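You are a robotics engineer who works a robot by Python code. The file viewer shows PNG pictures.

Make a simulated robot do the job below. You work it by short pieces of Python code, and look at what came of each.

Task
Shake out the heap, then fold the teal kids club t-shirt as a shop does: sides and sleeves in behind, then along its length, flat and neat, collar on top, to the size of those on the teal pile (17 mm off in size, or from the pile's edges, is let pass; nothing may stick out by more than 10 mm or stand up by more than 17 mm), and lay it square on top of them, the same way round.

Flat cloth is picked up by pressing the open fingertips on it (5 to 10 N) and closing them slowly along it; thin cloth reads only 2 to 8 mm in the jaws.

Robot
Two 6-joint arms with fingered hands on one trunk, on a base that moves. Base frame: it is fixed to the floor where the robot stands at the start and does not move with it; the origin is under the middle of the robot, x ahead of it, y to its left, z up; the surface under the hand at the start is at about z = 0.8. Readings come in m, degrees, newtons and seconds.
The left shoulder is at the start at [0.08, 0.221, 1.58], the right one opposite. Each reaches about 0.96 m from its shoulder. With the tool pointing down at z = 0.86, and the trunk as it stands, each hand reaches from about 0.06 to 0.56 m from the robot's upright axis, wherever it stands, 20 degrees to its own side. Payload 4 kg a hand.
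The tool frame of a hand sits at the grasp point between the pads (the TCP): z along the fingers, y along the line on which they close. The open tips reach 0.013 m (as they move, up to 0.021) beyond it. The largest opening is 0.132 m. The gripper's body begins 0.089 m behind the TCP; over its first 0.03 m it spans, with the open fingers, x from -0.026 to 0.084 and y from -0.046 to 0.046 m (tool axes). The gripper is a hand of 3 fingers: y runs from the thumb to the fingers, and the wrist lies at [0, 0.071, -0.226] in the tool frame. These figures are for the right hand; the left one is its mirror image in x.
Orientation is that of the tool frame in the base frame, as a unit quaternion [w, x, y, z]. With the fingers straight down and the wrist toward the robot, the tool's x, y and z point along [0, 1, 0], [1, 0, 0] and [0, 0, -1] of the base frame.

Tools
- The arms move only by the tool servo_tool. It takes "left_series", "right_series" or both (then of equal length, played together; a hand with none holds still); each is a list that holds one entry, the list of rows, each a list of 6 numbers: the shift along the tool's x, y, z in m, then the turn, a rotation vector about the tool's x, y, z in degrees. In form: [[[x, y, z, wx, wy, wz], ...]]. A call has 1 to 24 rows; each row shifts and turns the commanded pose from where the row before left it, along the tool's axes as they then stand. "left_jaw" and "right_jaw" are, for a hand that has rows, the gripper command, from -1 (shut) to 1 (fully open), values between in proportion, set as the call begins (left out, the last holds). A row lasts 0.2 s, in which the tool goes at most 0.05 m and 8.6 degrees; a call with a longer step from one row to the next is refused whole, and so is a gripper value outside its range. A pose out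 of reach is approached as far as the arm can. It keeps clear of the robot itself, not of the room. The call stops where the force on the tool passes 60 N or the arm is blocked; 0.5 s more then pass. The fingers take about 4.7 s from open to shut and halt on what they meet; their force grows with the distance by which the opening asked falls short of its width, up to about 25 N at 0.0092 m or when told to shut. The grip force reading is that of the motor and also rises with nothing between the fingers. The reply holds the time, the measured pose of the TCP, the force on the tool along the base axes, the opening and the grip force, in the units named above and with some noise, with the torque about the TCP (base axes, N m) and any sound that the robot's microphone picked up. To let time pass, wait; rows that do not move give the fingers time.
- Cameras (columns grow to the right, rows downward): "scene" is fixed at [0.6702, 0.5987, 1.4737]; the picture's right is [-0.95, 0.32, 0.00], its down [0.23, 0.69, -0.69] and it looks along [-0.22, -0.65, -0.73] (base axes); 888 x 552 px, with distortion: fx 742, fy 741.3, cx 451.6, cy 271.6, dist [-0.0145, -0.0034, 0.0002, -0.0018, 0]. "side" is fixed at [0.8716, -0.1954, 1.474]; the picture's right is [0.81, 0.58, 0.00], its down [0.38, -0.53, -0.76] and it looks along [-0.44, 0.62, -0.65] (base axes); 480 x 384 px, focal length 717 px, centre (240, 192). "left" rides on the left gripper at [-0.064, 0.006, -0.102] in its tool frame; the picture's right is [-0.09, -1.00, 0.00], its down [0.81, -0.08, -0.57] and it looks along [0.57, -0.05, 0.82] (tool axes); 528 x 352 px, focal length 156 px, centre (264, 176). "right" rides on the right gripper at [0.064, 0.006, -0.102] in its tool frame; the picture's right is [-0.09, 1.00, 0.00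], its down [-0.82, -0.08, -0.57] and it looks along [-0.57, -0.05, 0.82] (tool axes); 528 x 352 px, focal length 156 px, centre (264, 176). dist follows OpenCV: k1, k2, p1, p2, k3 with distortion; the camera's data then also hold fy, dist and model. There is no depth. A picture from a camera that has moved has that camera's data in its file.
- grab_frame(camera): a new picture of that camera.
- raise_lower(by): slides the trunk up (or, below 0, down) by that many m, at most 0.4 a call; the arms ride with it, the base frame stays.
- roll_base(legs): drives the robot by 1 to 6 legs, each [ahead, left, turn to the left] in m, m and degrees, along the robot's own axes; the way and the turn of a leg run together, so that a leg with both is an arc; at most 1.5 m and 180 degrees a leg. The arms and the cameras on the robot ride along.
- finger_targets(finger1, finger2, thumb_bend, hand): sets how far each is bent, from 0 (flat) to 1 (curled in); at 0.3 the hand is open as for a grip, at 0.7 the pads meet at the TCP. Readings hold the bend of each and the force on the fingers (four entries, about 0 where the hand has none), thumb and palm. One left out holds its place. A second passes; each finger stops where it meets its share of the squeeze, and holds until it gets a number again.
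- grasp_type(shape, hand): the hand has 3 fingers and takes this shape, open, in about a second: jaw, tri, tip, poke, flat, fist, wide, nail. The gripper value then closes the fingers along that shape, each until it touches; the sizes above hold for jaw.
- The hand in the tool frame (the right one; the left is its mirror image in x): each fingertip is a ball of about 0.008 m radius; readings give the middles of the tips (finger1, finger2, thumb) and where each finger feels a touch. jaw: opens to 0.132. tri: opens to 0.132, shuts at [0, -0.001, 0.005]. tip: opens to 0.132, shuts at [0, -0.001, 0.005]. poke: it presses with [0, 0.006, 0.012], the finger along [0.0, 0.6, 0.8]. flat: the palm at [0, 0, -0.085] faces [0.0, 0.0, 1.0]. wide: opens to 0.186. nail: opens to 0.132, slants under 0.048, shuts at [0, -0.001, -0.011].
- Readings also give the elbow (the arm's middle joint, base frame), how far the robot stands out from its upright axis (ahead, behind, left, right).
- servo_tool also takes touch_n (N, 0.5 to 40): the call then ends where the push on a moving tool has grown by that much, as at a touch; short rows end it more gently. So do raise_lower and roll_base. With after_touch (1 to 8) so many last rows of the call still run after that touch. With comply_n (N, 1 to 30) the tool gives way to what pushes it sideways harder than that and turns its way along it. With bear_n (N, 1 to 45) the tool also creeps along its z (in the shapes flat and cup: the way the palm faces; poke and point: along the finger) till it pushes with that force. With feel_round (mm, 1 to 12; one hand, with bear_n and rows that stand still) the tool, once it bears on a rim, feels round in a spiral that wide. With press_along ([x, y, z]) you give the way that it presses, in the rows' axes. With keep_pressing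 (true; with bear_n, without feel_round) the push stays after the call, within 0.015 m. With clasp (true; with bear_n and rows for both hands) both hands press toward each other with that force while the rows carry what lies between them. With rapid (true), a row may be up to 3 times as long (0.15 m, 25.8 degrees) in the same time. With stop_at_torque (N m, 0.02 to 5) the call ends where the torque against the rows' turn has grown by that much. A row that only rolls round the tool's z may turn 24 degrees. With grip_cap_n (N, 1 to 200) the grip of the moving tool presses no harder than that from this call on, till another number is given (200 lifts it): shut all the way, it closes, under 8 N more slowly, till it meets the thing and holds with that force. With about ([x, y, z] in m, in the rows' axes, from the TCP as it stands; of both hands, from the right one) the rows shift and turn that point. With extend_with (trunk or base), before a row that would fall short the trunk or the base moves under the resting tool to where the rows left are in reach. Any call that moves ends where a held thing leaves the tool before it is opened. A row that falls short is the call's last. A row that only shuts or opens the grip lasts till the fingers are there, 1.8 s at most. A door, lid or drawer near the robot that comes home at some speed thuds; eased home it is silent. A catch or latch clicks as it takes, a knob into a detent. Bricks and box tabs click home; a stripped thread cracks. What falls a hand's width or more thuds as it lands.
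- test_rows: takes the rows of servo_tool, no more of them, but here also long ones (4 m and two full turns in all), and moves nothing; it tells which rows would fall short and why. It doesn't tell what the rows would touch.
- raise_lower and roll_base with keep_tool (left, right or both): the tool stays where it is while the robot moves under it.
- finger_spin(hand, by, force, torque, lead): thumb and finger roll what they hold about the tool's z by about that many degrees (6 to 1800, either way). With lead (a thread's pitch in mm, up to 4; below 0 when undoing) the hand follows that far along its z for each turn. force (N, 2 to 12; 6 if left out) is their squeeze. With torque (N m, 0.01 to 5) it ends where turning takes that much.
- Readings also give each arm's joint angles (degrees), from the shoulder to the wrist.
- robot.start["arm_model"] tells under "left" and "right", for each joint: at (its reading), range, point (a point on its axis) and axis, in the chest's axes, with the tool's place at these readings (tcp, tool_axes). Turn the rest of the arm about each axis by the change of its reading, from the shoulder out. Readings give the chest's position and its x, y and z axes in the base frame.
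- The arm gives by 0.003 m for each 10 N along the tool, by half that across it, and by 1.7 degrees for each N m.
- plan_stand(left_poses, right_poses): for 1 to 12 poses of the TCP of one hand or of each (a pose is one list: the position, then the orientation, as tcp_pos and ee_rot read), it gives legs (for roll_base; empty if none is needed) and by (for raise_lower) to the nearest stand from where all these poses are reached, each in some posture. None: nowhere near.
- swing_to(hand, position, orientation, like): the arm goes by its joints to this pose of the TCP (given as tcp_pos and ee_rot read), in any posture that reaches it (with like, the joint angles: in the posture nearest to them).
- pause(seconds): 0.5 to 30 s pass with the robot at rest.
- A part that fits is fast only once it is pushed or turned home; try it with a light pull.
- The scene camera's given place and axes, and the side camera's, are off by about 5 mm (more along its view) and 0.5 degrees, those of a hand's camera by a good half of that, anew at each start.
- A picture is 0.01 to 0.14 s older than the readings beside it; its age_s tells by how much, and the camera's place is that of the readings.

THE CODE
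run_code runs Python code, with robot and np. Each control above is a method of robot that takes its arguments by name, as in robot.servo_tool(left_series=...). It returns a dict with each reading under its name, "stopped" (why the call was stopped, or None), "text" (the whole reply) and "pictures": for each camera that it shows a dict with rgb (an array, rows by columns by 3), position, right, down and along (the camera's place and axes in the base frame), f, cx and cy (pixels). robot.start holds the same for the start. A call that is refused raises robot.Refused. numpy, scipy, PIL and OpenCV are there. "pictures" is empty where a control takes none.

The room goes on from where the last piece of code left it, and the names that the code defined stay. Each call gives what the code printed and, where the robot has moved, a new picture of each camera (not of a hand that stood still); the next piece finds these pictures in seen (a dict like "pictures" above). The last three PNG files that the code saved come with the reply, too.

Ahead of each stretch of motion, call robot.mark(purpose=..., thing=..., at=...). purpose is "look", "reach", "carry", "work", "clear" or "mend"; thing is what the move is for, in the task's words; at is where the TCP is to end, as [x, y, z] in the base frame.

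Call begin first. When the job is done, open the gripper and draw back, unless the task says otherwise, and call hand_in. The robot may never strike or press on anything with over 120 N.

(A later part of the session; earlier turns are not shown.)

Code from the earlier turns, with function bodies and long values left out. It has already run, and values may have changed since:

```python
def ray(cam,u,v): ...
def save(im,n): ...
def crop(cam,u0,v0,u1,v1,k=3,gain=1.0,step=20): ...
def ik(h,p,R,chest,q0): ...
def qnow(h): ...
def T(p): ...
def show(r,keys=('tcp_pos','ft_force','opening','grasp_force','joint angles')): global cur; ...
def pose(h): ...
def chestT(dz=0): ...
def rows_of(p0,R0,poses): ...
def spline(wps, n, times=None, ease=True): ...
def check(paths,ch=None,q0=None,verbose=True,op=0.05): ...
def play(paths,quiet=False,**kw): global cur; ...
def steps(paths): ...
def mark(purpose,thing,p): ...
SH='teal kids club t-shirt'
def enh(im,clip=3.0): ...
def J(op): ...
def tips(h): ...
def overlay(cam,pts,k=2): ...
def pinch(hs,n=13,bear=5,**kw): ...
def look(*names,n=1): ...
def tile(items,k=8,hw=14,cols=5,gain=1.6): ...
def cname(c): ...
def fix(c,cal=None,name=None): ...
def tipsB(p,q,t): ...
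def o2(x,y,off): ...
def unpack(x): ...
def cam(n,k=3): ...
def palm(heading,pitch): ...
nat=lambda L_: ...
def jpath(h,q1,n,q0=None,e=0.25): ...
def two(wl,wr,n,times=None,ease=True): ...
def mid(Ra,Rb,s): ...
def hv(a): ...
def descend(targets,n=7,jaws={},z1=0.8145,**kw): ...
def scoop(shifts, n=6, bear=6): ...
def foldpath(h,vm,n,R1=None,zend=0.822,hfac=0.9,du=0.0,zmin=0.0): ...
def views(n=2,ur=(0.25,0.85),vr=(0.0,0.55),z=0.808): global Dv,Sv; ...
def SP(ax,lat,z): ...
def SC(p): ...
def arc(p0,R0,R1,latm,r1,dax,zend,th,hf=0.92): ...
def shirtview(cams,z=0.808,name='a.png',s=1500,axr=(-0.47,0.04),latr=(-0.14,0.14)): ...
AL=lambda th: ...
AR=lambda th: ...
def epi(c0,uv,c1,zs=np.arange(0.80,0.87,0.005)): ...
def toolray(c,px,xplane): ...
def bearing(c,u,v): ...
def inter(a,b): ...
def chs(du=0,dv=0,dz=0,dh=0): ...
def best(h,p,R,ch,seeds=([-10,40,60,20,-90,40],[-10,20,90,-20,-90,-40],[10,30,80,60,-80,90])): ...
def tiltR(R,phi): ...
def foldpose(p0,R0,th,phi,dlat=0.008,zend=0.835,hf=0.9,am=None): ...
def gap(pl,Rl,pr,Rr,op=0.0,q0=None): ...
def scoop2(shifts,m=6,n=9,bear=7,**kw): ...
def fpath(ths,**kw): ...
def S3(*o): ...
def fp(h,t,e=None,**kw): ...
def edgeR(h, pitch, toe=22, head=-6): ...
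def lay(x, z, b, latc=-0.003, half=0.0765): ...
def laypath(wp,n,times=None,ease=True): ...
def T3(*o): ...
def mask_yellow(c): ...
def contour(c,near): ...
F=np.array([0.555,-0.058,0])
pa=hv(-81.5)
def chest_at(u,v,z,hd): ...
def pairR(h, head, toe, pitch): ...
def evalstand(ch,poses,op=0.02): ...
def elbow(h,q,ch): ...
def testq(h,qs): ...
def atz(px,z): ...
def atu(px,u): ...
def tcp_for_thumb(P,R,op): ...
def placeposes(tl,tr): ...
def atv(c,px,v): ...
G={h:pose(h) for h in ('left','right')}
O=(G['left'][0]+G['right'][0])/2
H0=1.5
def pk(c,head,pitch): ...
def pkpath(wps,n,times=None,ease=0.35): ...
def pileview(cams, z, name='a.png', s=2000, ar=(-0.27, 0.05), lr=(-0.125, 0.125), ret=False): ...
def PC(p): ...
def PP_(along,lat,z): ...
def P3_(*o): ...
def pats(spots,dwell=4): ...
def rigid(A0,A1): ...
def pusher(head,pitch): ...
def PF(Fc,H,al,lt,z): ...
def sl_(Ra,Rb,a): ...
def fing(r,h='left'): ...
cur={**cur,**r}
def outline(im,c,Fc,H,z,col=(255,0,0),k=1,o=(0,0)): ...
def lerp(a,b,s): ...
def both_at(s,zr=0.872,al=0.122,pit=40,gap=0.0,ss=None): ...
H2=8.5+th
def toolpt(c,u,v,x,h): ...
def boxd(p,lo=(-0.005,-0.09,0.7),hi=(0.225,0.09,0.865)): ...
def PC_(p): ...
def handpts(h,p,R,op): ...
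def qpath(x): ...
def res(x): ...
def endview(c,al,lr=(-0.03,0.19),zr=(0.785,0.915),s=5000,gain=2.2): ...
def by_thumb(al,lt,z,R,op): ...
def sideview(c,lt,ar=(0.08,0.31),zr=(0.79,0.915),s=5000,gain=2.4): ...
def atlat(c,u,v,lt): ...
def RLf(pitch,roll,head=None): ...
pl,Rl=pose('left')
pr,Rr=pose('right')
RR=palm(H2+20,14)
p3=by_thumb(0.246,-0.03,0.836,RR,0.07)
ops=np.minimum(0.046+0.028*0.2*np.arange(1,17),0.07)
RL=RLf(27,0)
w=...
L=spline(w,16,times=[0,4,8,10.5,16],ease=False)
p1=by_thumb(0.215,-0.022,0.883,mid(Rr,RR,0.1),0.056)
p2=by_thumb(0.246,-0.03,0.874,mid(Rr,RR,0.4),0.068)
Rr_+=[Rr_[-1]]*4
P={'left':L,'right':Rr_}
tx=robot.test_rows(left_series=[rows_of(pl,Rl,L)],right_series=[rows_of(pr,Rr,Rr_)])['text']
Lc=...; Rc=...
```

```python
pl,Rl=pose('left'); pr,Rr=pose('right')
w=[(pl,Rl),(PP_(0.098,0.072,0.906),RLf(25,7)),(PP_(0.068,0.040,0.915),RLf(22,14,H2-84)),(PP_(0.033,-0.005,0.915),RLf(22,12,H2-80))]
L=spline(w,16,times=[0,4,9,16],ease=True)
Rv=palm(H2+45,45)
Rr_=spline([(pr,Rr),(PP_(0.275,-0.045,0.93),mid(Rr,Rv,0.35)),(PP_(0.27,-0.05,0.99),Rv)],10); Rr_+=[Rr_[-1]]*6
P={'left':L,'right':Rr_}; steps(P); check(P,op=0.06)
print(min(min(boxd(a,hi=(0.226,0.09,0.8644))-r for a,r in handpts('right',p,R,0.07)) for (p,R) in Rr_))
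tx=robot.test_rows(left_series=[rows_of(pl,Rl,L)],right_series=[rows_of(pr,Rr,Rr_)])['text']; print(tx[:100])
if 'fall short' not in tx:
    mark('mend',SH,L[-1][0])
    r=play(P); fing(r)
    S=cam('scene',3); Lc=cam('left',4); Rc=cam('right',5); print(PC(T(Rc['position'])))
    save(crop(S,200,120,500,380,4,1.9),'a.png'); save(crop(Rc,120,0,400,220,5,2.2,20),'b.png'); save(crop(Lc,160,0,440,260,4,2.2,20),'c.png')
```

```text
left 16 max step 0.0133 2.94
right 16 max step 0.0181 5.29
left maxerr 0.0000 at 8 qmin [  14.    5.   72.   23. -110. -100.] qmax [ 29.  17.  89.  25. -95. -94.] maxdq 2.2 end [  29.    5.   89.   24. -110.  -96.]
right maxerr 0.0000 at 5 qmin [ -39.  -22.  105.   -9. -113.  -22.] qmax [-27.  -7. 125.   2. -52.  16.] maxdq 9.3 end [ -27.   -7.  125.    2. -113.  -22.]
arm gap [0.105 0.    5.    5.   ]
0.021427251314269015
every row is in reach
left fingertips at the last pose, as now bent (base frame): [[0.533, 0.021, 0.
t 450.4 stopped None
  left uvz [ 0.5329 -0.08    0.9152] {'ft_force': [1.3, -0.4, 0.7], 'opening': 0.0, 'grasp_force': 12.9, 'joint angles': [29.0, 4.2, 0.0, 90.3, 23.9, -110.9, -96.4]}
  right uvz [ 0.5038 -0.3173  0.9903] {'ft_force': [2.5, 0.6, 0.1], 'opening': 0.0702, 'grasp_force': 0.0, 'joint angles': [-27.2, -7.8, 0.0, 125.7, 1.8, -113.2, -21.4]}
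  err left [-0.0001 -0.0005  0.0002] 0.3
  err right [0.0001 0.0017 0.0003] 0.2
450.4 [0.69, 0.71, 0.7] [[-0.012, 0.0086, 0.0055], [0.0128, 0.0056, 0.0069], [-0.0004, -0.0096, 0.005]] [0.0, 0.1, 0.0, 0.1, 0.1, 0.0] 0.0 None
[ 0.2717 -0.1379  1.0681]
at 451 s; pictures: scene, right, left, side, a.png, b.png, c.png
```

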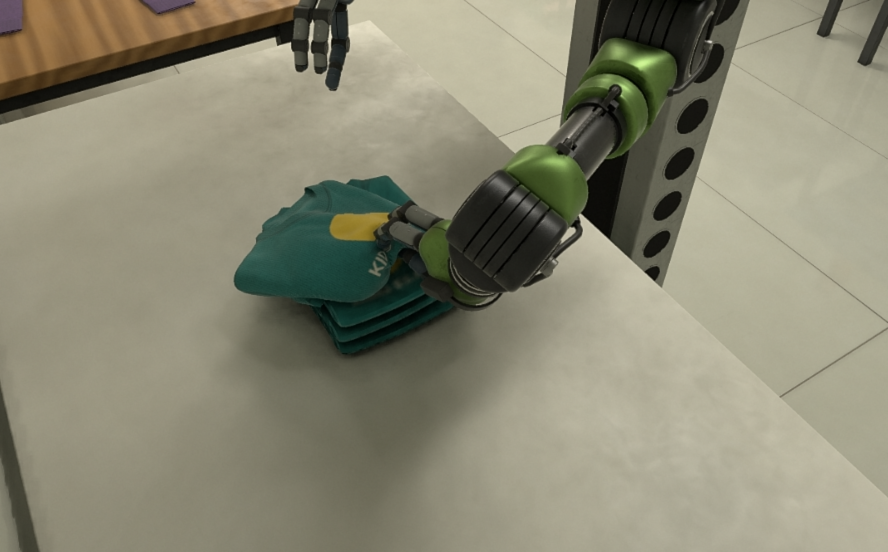

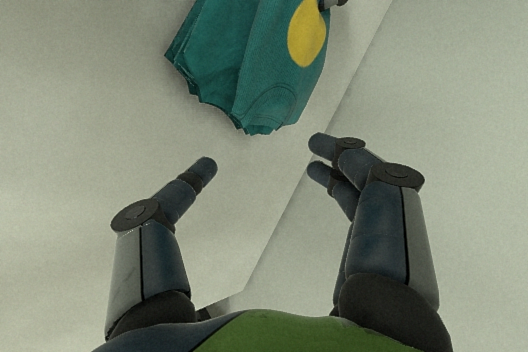

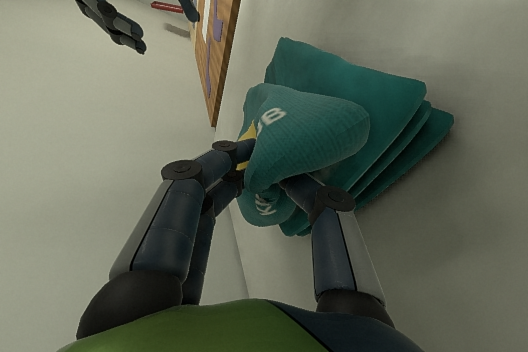

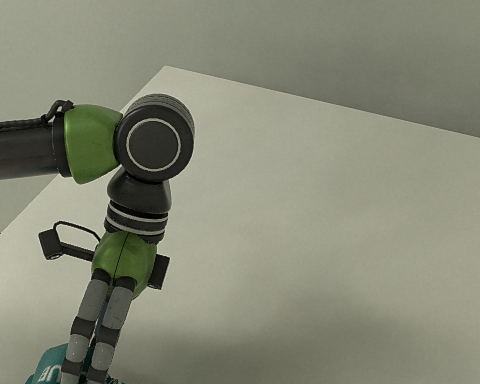

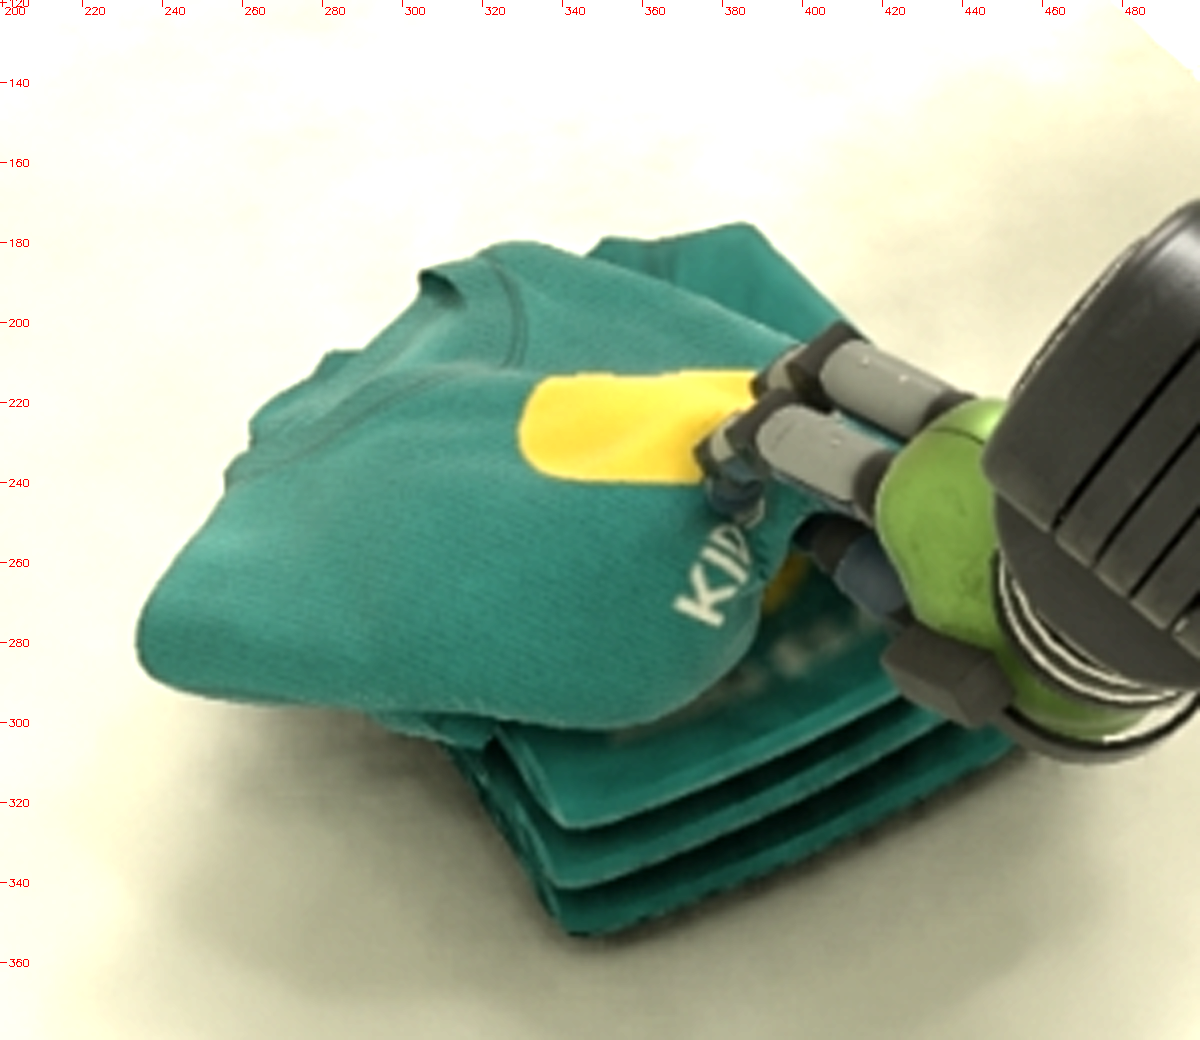

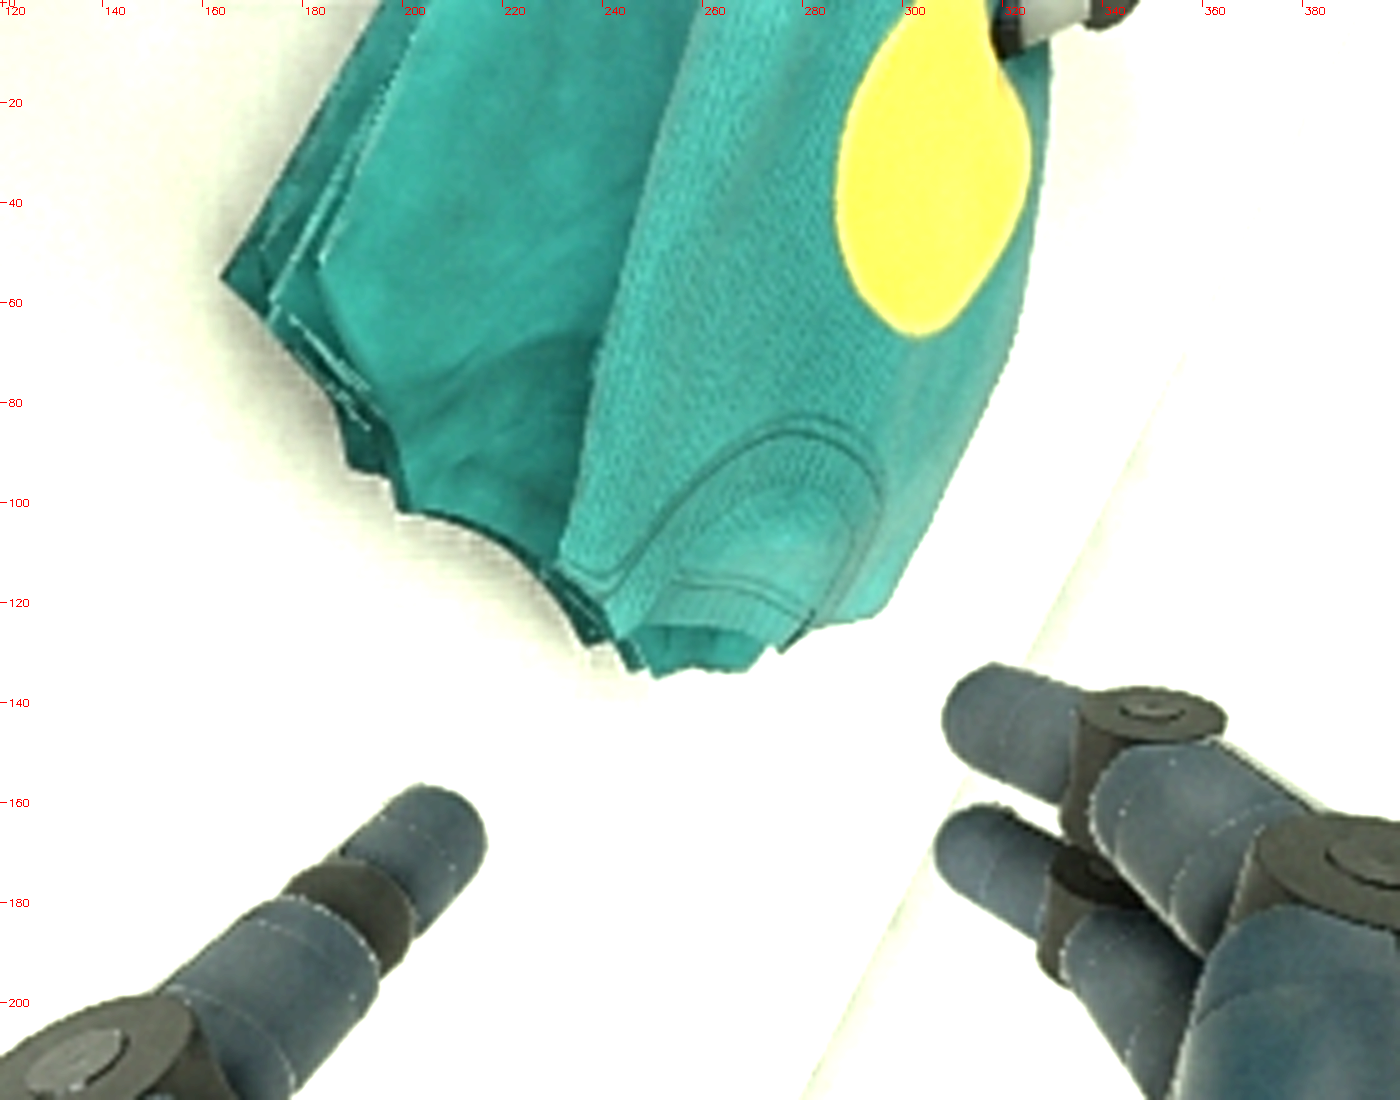

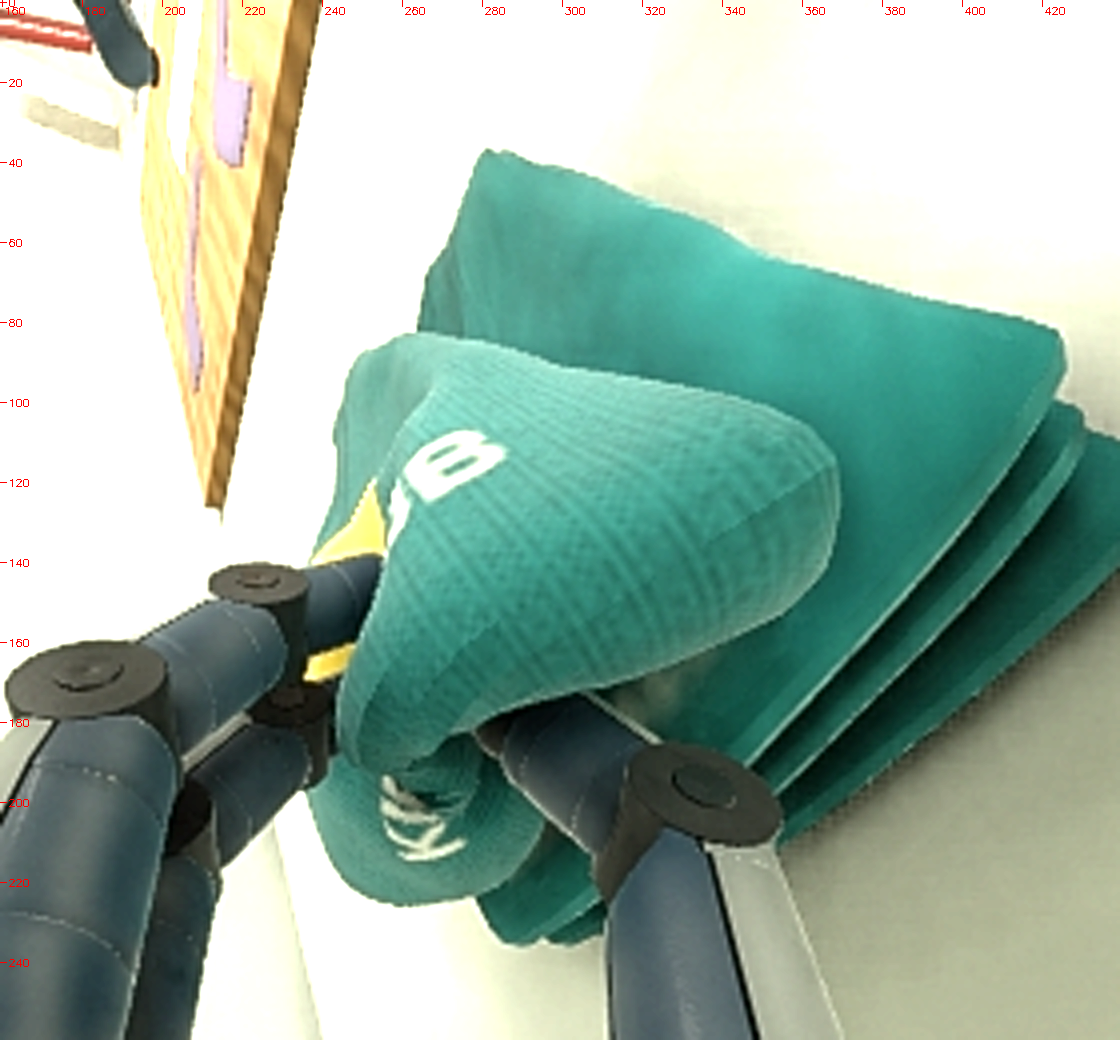

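```python
ch=chestT(); print(ch[0], cur['robot x, y, heading'])
pl,Rl=pose('left'); pr,Rr=pose('right')
for du,dv in ((-0.045,0.30),(-0.08,0.30),(-0.06,0.25)):
    print(du,dv)
    ql,qr=qnow('left'),qnow('right')
    for s in (0.33,0.66,1):
        c2=(ch[0]+np.array([du,dv,0])*s,ch[1]); ql,el=ik('left',pl,Rl,c2,ql); qr,er=ik('right',pr,Rr,c2,qr)
        print('  ',ql.round(),round(el,4),elbow('left',ql,c2),qr.round(),round(er,4),elbow('right',qr,c2))
    for p,R in ((PP_(-0.1,-0.05,0.88),RLf(22,5,H2-85)),(PP_(-0.2,-0.05,0.85),RLf(22,0,H2-90)),(PP_(-0.29,-0.05,0.83),RLf(25,0,H2-90))):
        ql,el=ik('left',p,R,c2,ql); print('     drag',ql.round(),round(el,4),elbow('left',ql,c2))
print('G',G,'O',O,'H0',H0)
```

```text
[ 0.07998675 -0.3143014   1.451     ] [0.1414, -0.2924, 11.7]
-0.045 0.3
   [  15.    1.   93.   27. -105.  -83.] 0.0 [ 0.122  0.232 -0.373] [  -8.   -9.  127.    3. -114.  -40.] 0.0 [ 0.052 -0.225 -0.376]
   [  0.   2.  93.  28. -98. -70.] 0.0 [ 0.126  0.22  -0.373] [  10.   -7.  124.    5. -115.  -58.] 0.0003 [ 0.07  -0.221 -0.377]
   [-14.   6.  87.  28. -91. -58.] 0.0 [ 0.152  0.201 -0.368] [  26.    0.  117.    5. -115.  -73.] 0.0025 [ 0.11  -0.238 -0.375]
     drag [  5.  -4.  93.  28. -91. -84.] 0.0 [ 0.088  0.221 -0.376]
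     drag [  21.   -0.   84.   27.  -92. -107.] 0.0 [ 0.109  0.233 -0.375]
     drag [  32.    5.   76.   22.  -93. -119.] 0.0 [ 0.135  0.257 -0.369]
-0.08 0.3
   [  14.    3.   91.   27. -105.  -83.] 0.0 [ 0.133  0.235 -0.372] [  -8.   -8.  125.    3. -114.  -40.] 0.0 [ 0.063 -0.223 -0.377]
   [  0.   5.  88.  28. -98. -70.] 0.0 [ 0.149  0.22  -0.369] [  10.   -3.  121.    4. -115.  -57.] 0.0 [ 0.092 -0.224 -0.376]
   [-13.  12.  80.  28. -90. -60.] 0.0 [ 0.186  0.195 -0.358] [  24.    5.  111.    5. -115.  -71.] 0.0 [ 0.141 -0.25  -0.37 ]
     drag [  5.   1.  87.  28. -91. -84.] 0.0 [ 0.123  0.224 -0.373]
     drag [  19.    5.   78.   27.  -90. -106.] 0.0 [ 0.142  0.243 -0.37 ]
     drag [  30.   10.   69.   22.  -91. -117.] 0.0 [ 0.165  0.271 -0.362]
-0.06 0.25
   [  17.    3.   92.   27. -106.  -85.] 0.0 [ 0.13   0.237 -0.372] [ -11.   -8.  126.    3. -114.  -37.] 0.0 [ 0.059 -0.225 -0.376]
   [   5.    4.   91.   28. -100.  -74.] 0.0 [ 0.137  0.225 -0.371] [   4.   -6.  124.    4. -115.  -52.] 0.0 [ 0.075 -0.222 -0.377]
   [ -7.   7.  86.  29. -94. -64.] 0.0 [ 0.159  0.21  -0.366] [  18.   -0.  118.    5. -115.  -65.] 0.0009 [ 0.109 -0.232 -0.375]
     drag [ 12.  -1.  89.  27. -95. -91.] 0.0 [ 0.109  0.227 -0.375]
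     drag [  27.    5.   78.   26.  -94. -113.] 0.0 [ 0.138  0.251 -0.37 ]
     drag [  37.   12.   67.   21.  -93. -124.] 0.0 [ 0.167  0.288 -0.358]
G {'left': (array([0.21275141, 0.31679488, 0.8041    ]), array([[ 0.70841949,  0.08096447,  0.70113236],
       [ 0.70343918,  0.00004473, -0.71075546],
       [-0.05757729,  0.99671699, -0.05692189]])), 'right': (array([0.21676776, 0.19151683, 0.8041    ]), array([[-0.08691598,  0.08513897,  0.99257089],
       [ 0.99619887,  0.00164671,  0.08709242],
       [ 0.00578048,  0.99636773, -0.08495847]]))} O [0.21475959 0.25415586 0.8041    ] H0 1.5
at 451 s; pictures: none, as the robot has not moved
```

```python
w=[(pl,Rl),(PP_(-0.025,-0.042,0.905),RLf(20,6,H2-78)),(PP_(-0.095,-0.062,0.885),RLf(20,0,H2-82)),(PP_(-0.17,-0.072,0.858),RLf(21,0,H2-85)),(PP_(-0.235,-0.078,0.84),RLf(23,0,H2-86)),(PP_(-0.275,-0.08,0.828),RLf(26,0,H2-86))]
L=spline(w,24,ease=True)
P={'left':L}; steps(P); Q=check(P,op=0.06); print(Q['left'][3::4].round(),[elbow('left',q,ch).tolist() for q in Q['left'][3::4]])
print(robot.test_rows(left_series=[rows_of(pl,Rl,L)])['text'][:400])
```

```text
left 24 max step 0.0188 1.7
left maxerr 0.0000 at 23 qmin [  30.    2.   20.   14. -110. -149.] qmax [ 63.  41.  91.  25. -81. -98.] maxdq 7.8 end [  63.   41.   20.   14.  -81. -149.]
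arm gap [0.18 0.   5.   5.  ]
[[  36.    2.   91.   24. -109. -103.]
 [  44.    3.   88.   24. -108. -114.]
 [  53.   10.   76.   23. -105. -129.]
 [  58.   20.   58.   19. -100. -139.]
 [  61.   30.   41.   16.  -92. -145.]
 [  63.   41.   20.   14.  -81. -149.]] [[0.119, 0.251, -0.372], [0.116, 0.26, -0.372], [0.136, 0.299, -0.363], [0.162, 0.356, -0.34], [0.181, 0.411, -0.306], [0.2, 0.464, -0.258]]
every row is in reach
left fingertips at the last pose, as now bent (base frame): [[0.373, 0.298, 0.834], [0.395, 0.307, 0.831], [0.381, 0.31, 0.819]]
at 451 s; pictures: scene, side
```

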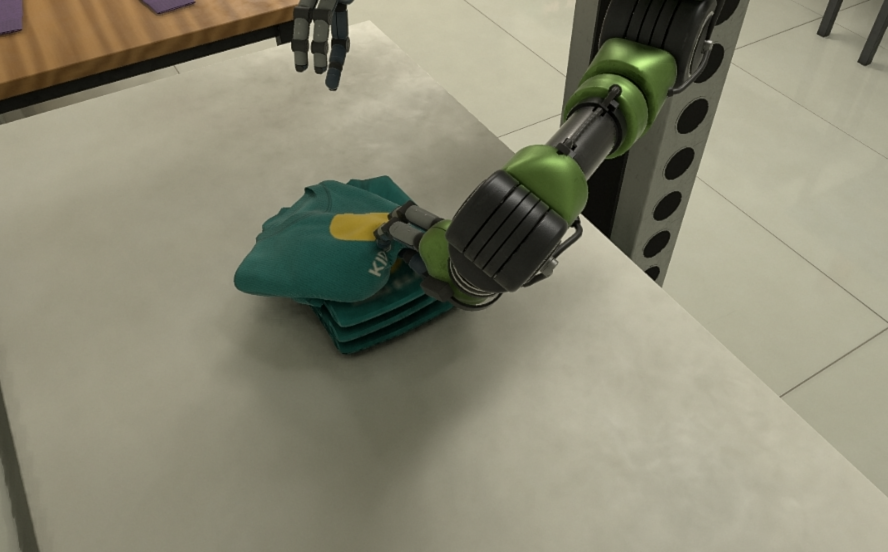

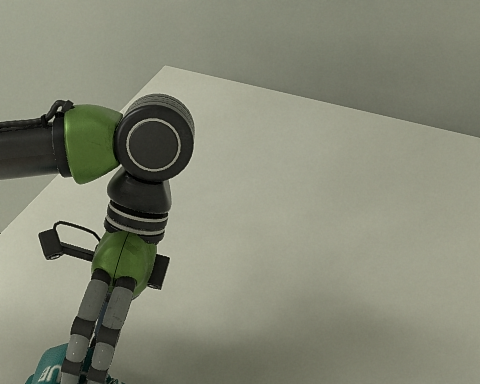

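```python
w=[(pl,Rl),(PP_(-0.025,-0.042,0.910),RLf(19,3,H2-78)),(PP_(-0.075,-0.058,0.902),RLf(15,-8,H2-80)),(PP_(-0.11,-0.066,0.893),RLf(12,-14,H2-82))]
L=spline(w,14,times=[0,6,10.5,14])
P={'left':L}; steps(P); Q=check(P,op=0.06)
print(min(min(boxd(a,hi=(0.226,0.09,0.8644))-r for a,r in handpts('left',p,R,0.0)) for (p,R) in L))
mark('mend',SH,L[-1][0])
r=play(P); fing(r)
S=cam('scene',3); Lc=cam('left',4); Rc=cam('right',4); Sd=cam('side',3)
save(crop(S,280,160,600,420,4,1.9),'a.png'); save(crop(Sd,0,200,300,384,4,1.6,20),'b.png'); save(crop(Lc,160,0,440,280,4,2.2,20),'c.png')
```

```text
left 14 max step 0.0161 3.74
left maxerr 0.0000 at 8 qmin [  30.    1.   73.   24. -110. -138.] qmax [  57.    9.   92.   37. -102.  -98.] maxdq 5.1 end [  57.    9.   73.   37. -102. -138.]
arm gap [0.179 0.    5.    5.   ]
0.030652477463801002
t 453.8 stopped None
  left uvz [0.4628 0.0591 0.8934] {'ft_force': [1.3, -0.4, -0.7], 'opening': 0.0, 'grasp_force': 13.1, 'joint angles': [57.3, 7.8, 0.0, 74.4, 36.7, -102.5, -138.0]}
  right uvz [ 0.5039 -0.3168  0.9903] {'ft_force': [2.3, 0.6, -0.2], 'opening': 0.0702, 'grasp_force': 0.2, 'joint angles': [-27.2, -7.8, 0.0, 125.6, 1.8, -113.2, -21.4]}
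  err left [0.0001 0.     0.0004] 0.2
453.8 [0.69, 0.71, 0.7] [[-0.012, 0.0086, 0.0055], [0.0128, 0.0056, 0.0069], [-0.0004, -0.0096, 0.005]] [0.0, 0.0, 0.0, 0.0, 0.0, 0.1] 0.0 None
at 454 s; pictures: scene, left, side, a.png, b.png, c.png
```

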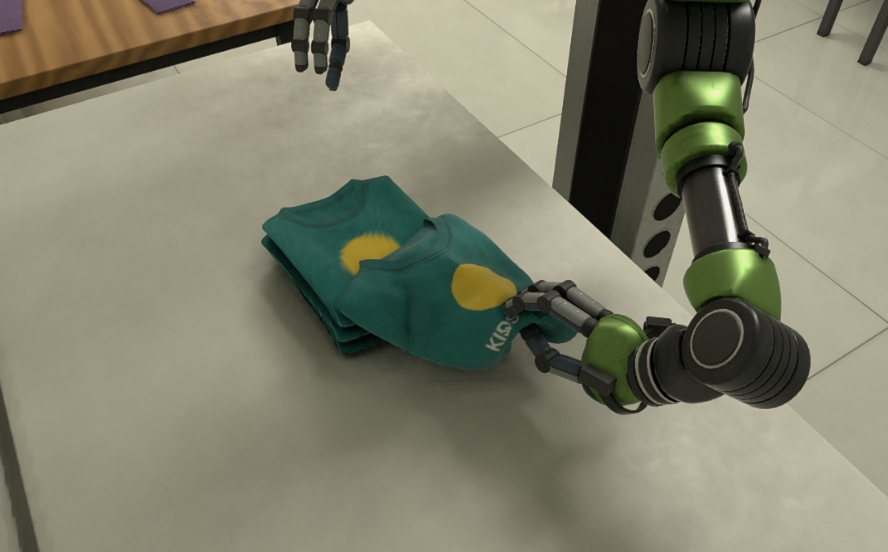

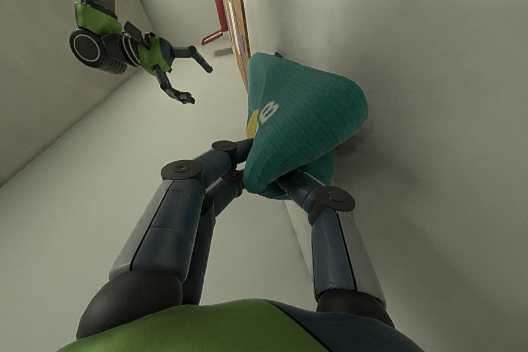

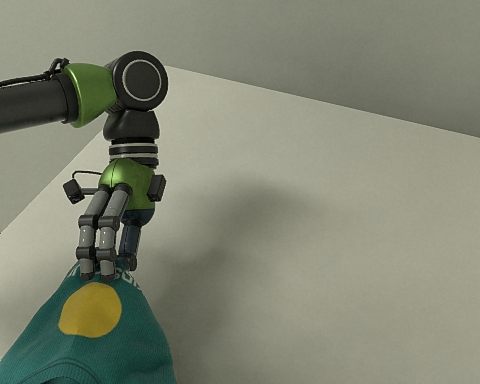

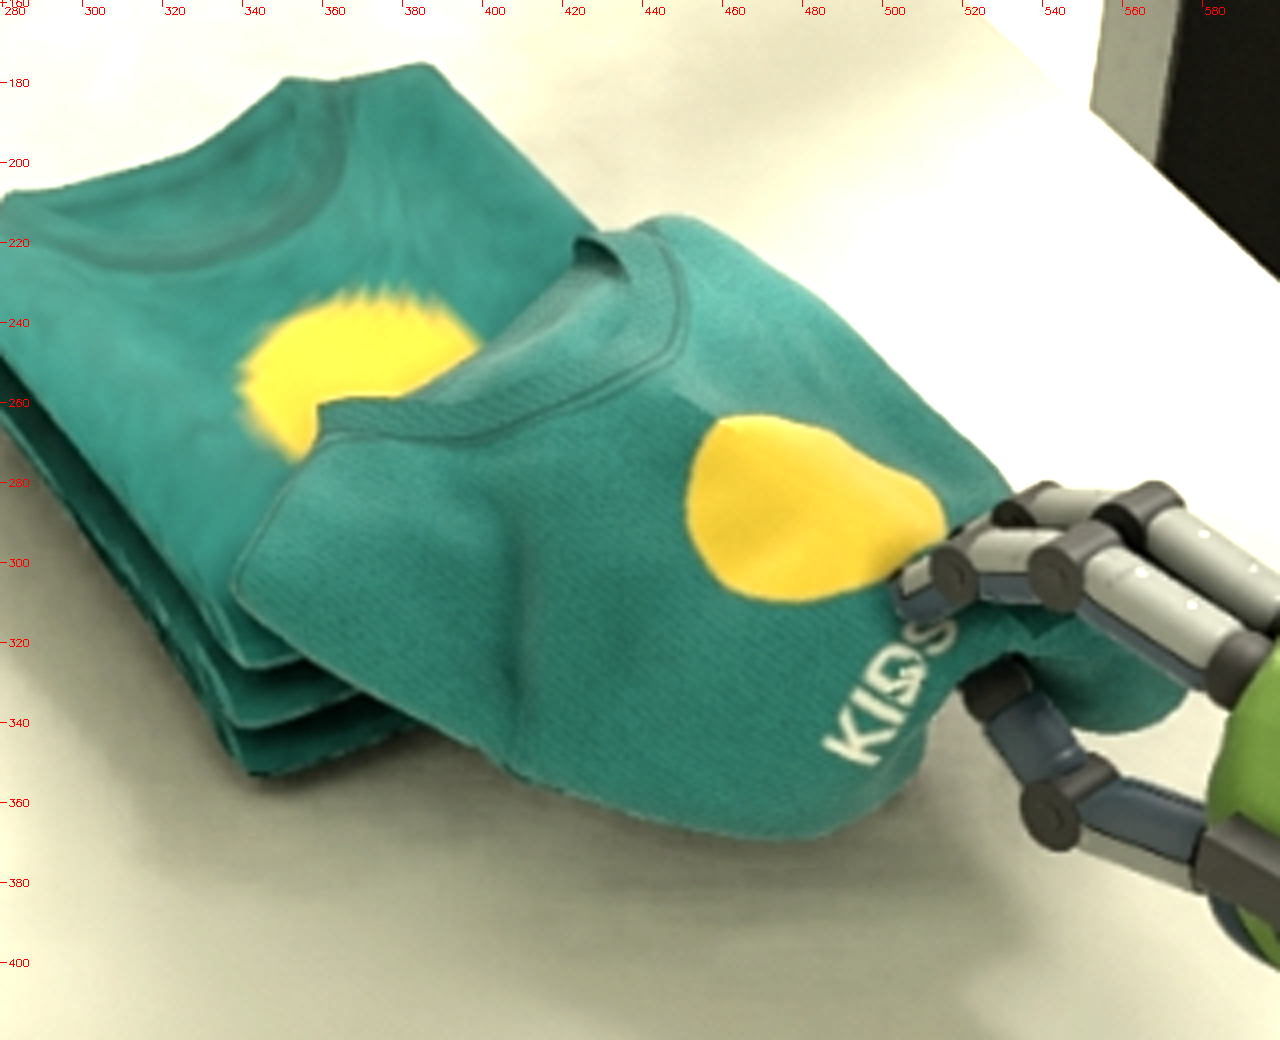

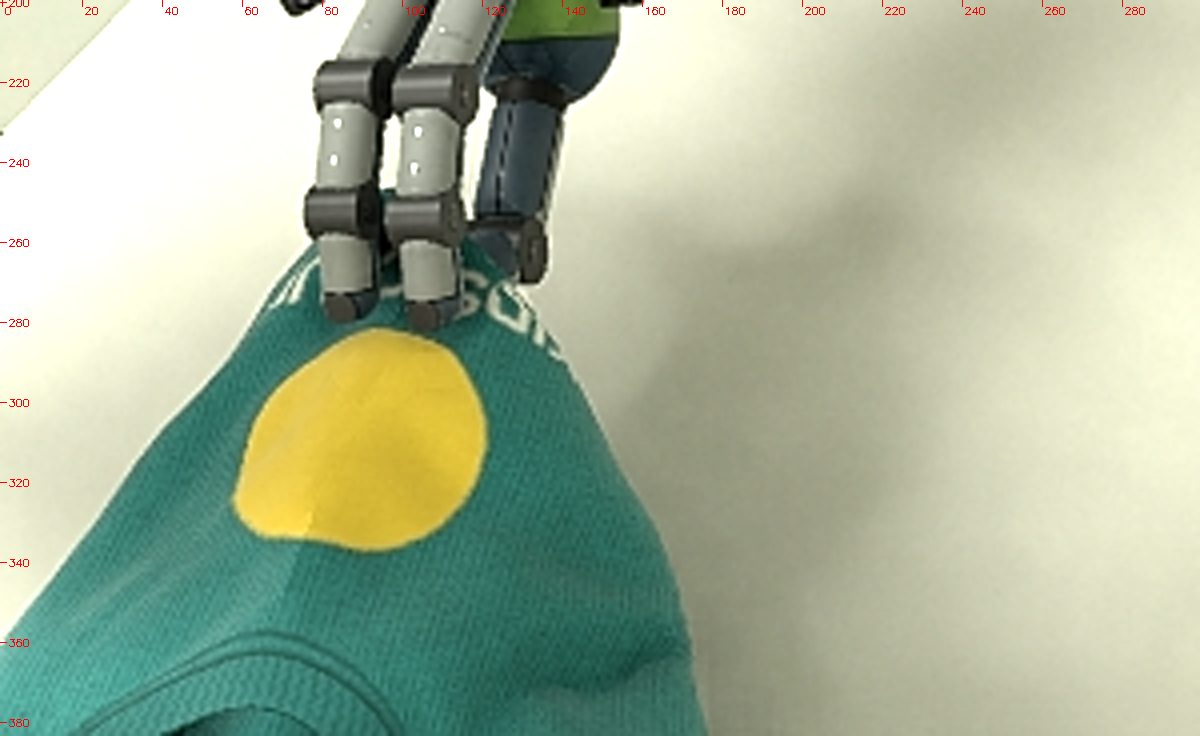

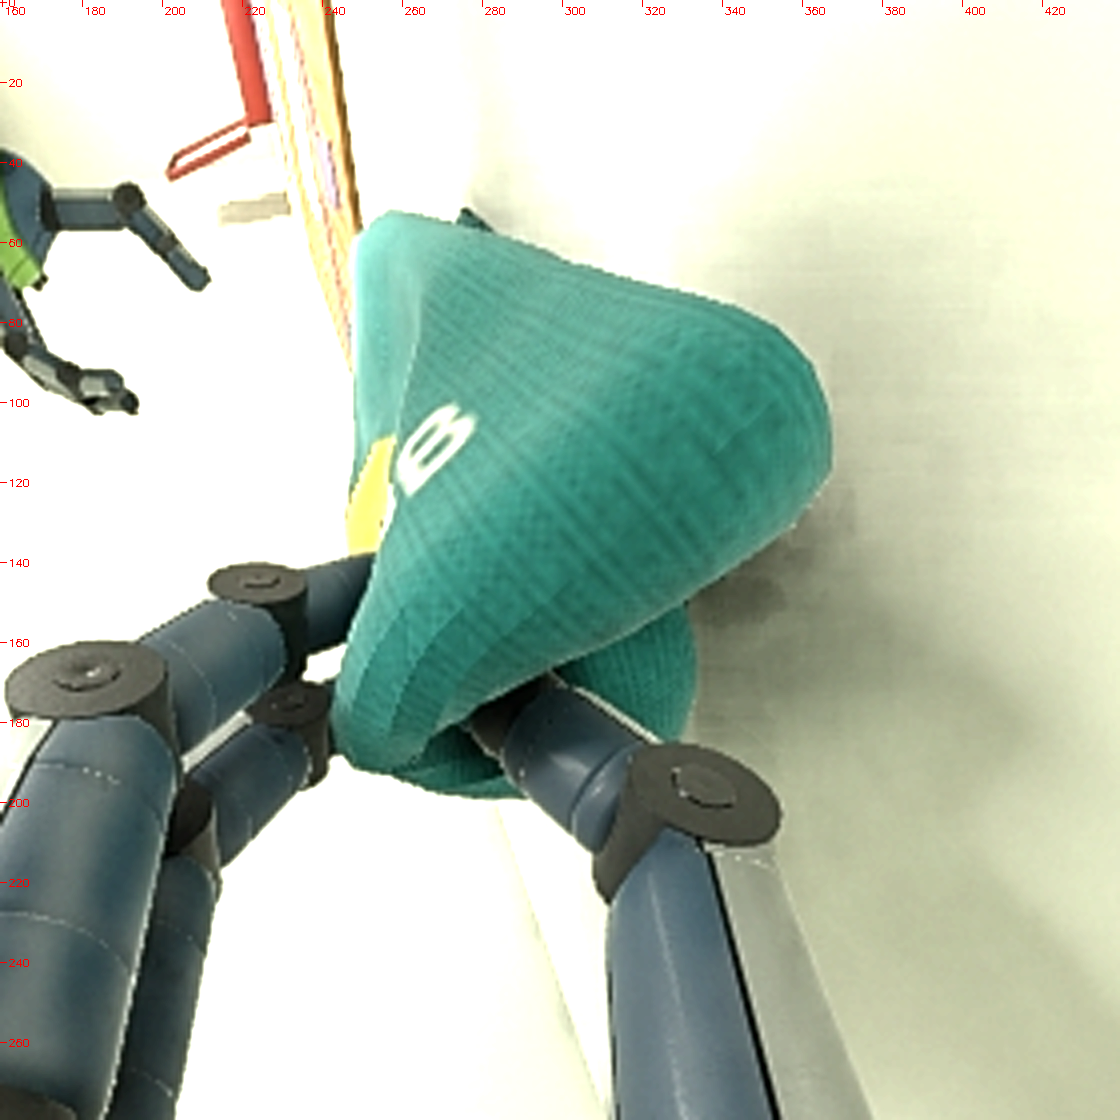

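```python
pl,Rl=pose('left')
w=[(pl,Rl),(PP_(-0.155,-0.022,0.888),RLf(14,-4,H2-88)),(PP_(-0.19,-0.004,0.870),RLf(16,8,H2-91)),(PP_(-0.215,-0.025,0.852),RLf(19,14,H2-89)),(PP_(-0.243,-0.068,0.840),RLf(22,12,H2-86))]
L=spline(w,20,times=[0,5,9.5,14,20])
P={'left':L}; steps(P); Q=check(P,op=0.06)
print(min(min(a[2]-r for a,r in handpts('left',p,R,0.0)) for (p,R) in L))
tx=robot.test_rows(left_series=[rows_of(pl,Rl,L)])['text']; print(tx[:100])
if 'fall short' not in tx:
    mark('mend',SH,L[-1][0])
    r=play(P); fing(r)
    S=cam('scene',3); Lc=cam('left',4); Sd=cam('side',3)
    save(crop(S,360,240,700,520,4,1.9),'a.png'); save(crop(Sd,0,130,300,384,4,1.6,20),'b.png'); save(crop(Lc,160,0,440,280,4,2.2,20),'c.png')
```

```text
left 20 max step 0.013 3.65
left maxerr 0.0122 at 12 qmin [  50.   10.   12.    9. -102. -141.] qmax [  58.   46.   71.   36.  -85. -136.] maxdq 23.8 end [  58.   45.   12.    9.  -85. -139.]
arm gap [0.287 0.    0.    4.   ]
0.8189054488106651
left hand would fall short: row 10, 11, 13 (row 10: the arm is stretched; short by 0.007 m and 2.0 d
at 454 s; pictures: scene, side
```

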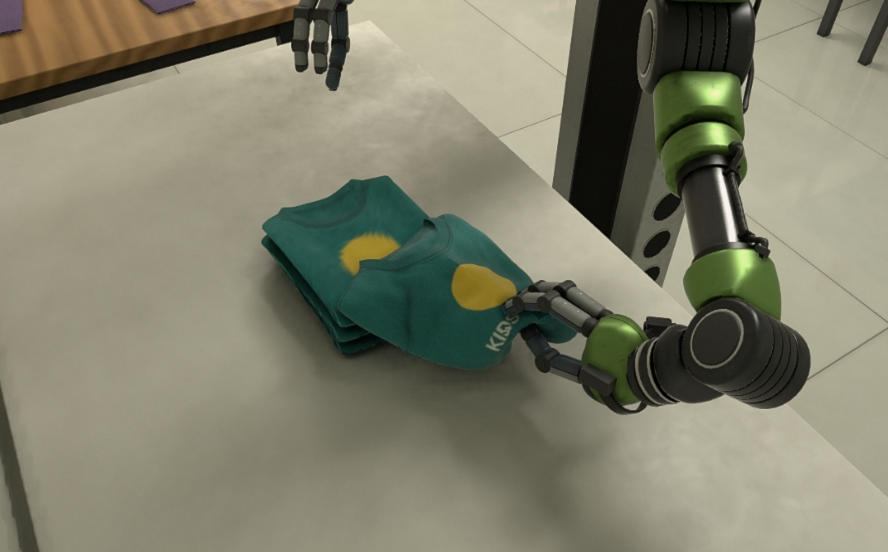

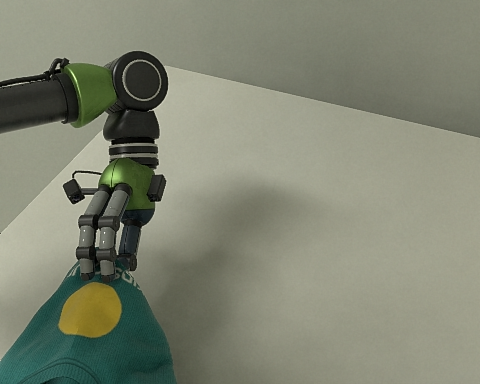

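```python
mark('mend',SH,pl)
r=robot.roll_base(legs=[[-0.10,0.25,0]],keep_tool='left'); show(r); print(r['robot x, y, heading'],T(r['chest position']))
ch=chestT(); pl,Rl=pose('left'); w[0]=(pl,Rl)
L=spline(w,20,times=[0,5,9.5,14,20])
P={'left':L}; steps(P); Q=check(P,op=0.06)
tx=robot.test_rows(left_series=[rows_of(pl,Rl,L)])['text']; print(tx[:100])
if 'fall short' not in tx and r['stopped'] is None:
    mark('mend',SH,L[-1][0])
    r=play(P); fing(r)
    S=cam('scene',3); Lc=cam('left',4); Sd=cam('side',3)
    save(crop(S,360,240,700,520,4,1.9),'a.png'); save(crop(Sd,0,130,300,384,4,1.6,20),'b.png'); save(crop(Lc,160,0,440,280,4,2.2,20),'c.png')
```

```text
t 460.3 stopped None
  left uvz [0.4615 0.0586 0.8934] {'ft_force': [0.4, 0.1, -0.4], 'opening': 0.0, 'grasp_force': 13.6, 'joint angles': [17.9, -4.4, 0.0, 88.3, 42.1, -78.2, -107.2]}
  right uvz [ 0.4056 -0.0668  0.9902] {'ft_force': [2.3, 0.8, 0.2], 'opening': 0.0702, 'grasp_force': 0.1, 'joint angles': [-27.2, -7.8, 0.0, 125.6, 1.8, -113.2, -21.4]}
[-0.0059, -0.0681, 11.7] [-0.01846731 -0.06506688  1.451     ]
left 20 max step 0.013 3.65
left maxerr 0.0000 at 6 qmin [  18.   -2.   49.   21.  -98. -109.] qmax [  29.   24.   85.   41.  -80. -107.] maxdq 6.5 end [  29.   15.   63.   21.  -98. -109.]
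arm gap [0.099 0.    5.    5.   ]
every row is in reach
left fingertips at the last pose, as now bent (base frame): [[0.395, 0.271, 0.
t 466.0 stopped None
  left uvz [0.4521 0.1916 0.8403] {'ft_force': [1.2, -0.3, 0.5], 'opening': 0.0, 'grasp_force': 12.4, 'joint angles': [29.5, 13.5, 0.0, 65.0, 21.5, -98.9, -108.7]}
  right uvz [ 0.4053 -0.0666  0.9903] {'ft_force': [2.2, 0.7, 0.6], 'opening': 0.0702, 'grasp_force': 0.0, 'joint angles': [-27.2, -7.8, 0.0, 125.7, 1.8, -113.2, -21.4]}
  err left [ 0.0001 -0.0001  0.0003] 0.3
466.0 [0.69, 0.71, 0.7] [[-0.012, 0.0086, 0.0055], [0.0128, 0.0056, 0.0069], [-0.0004, -0.0096, 0.005]] [0.0, 0.0, 0.0, 0.0, 0.0, 0.0] 0.0 None
at 466 s; pictures: scene, right, left, side, a.png, b.png, c.png
```

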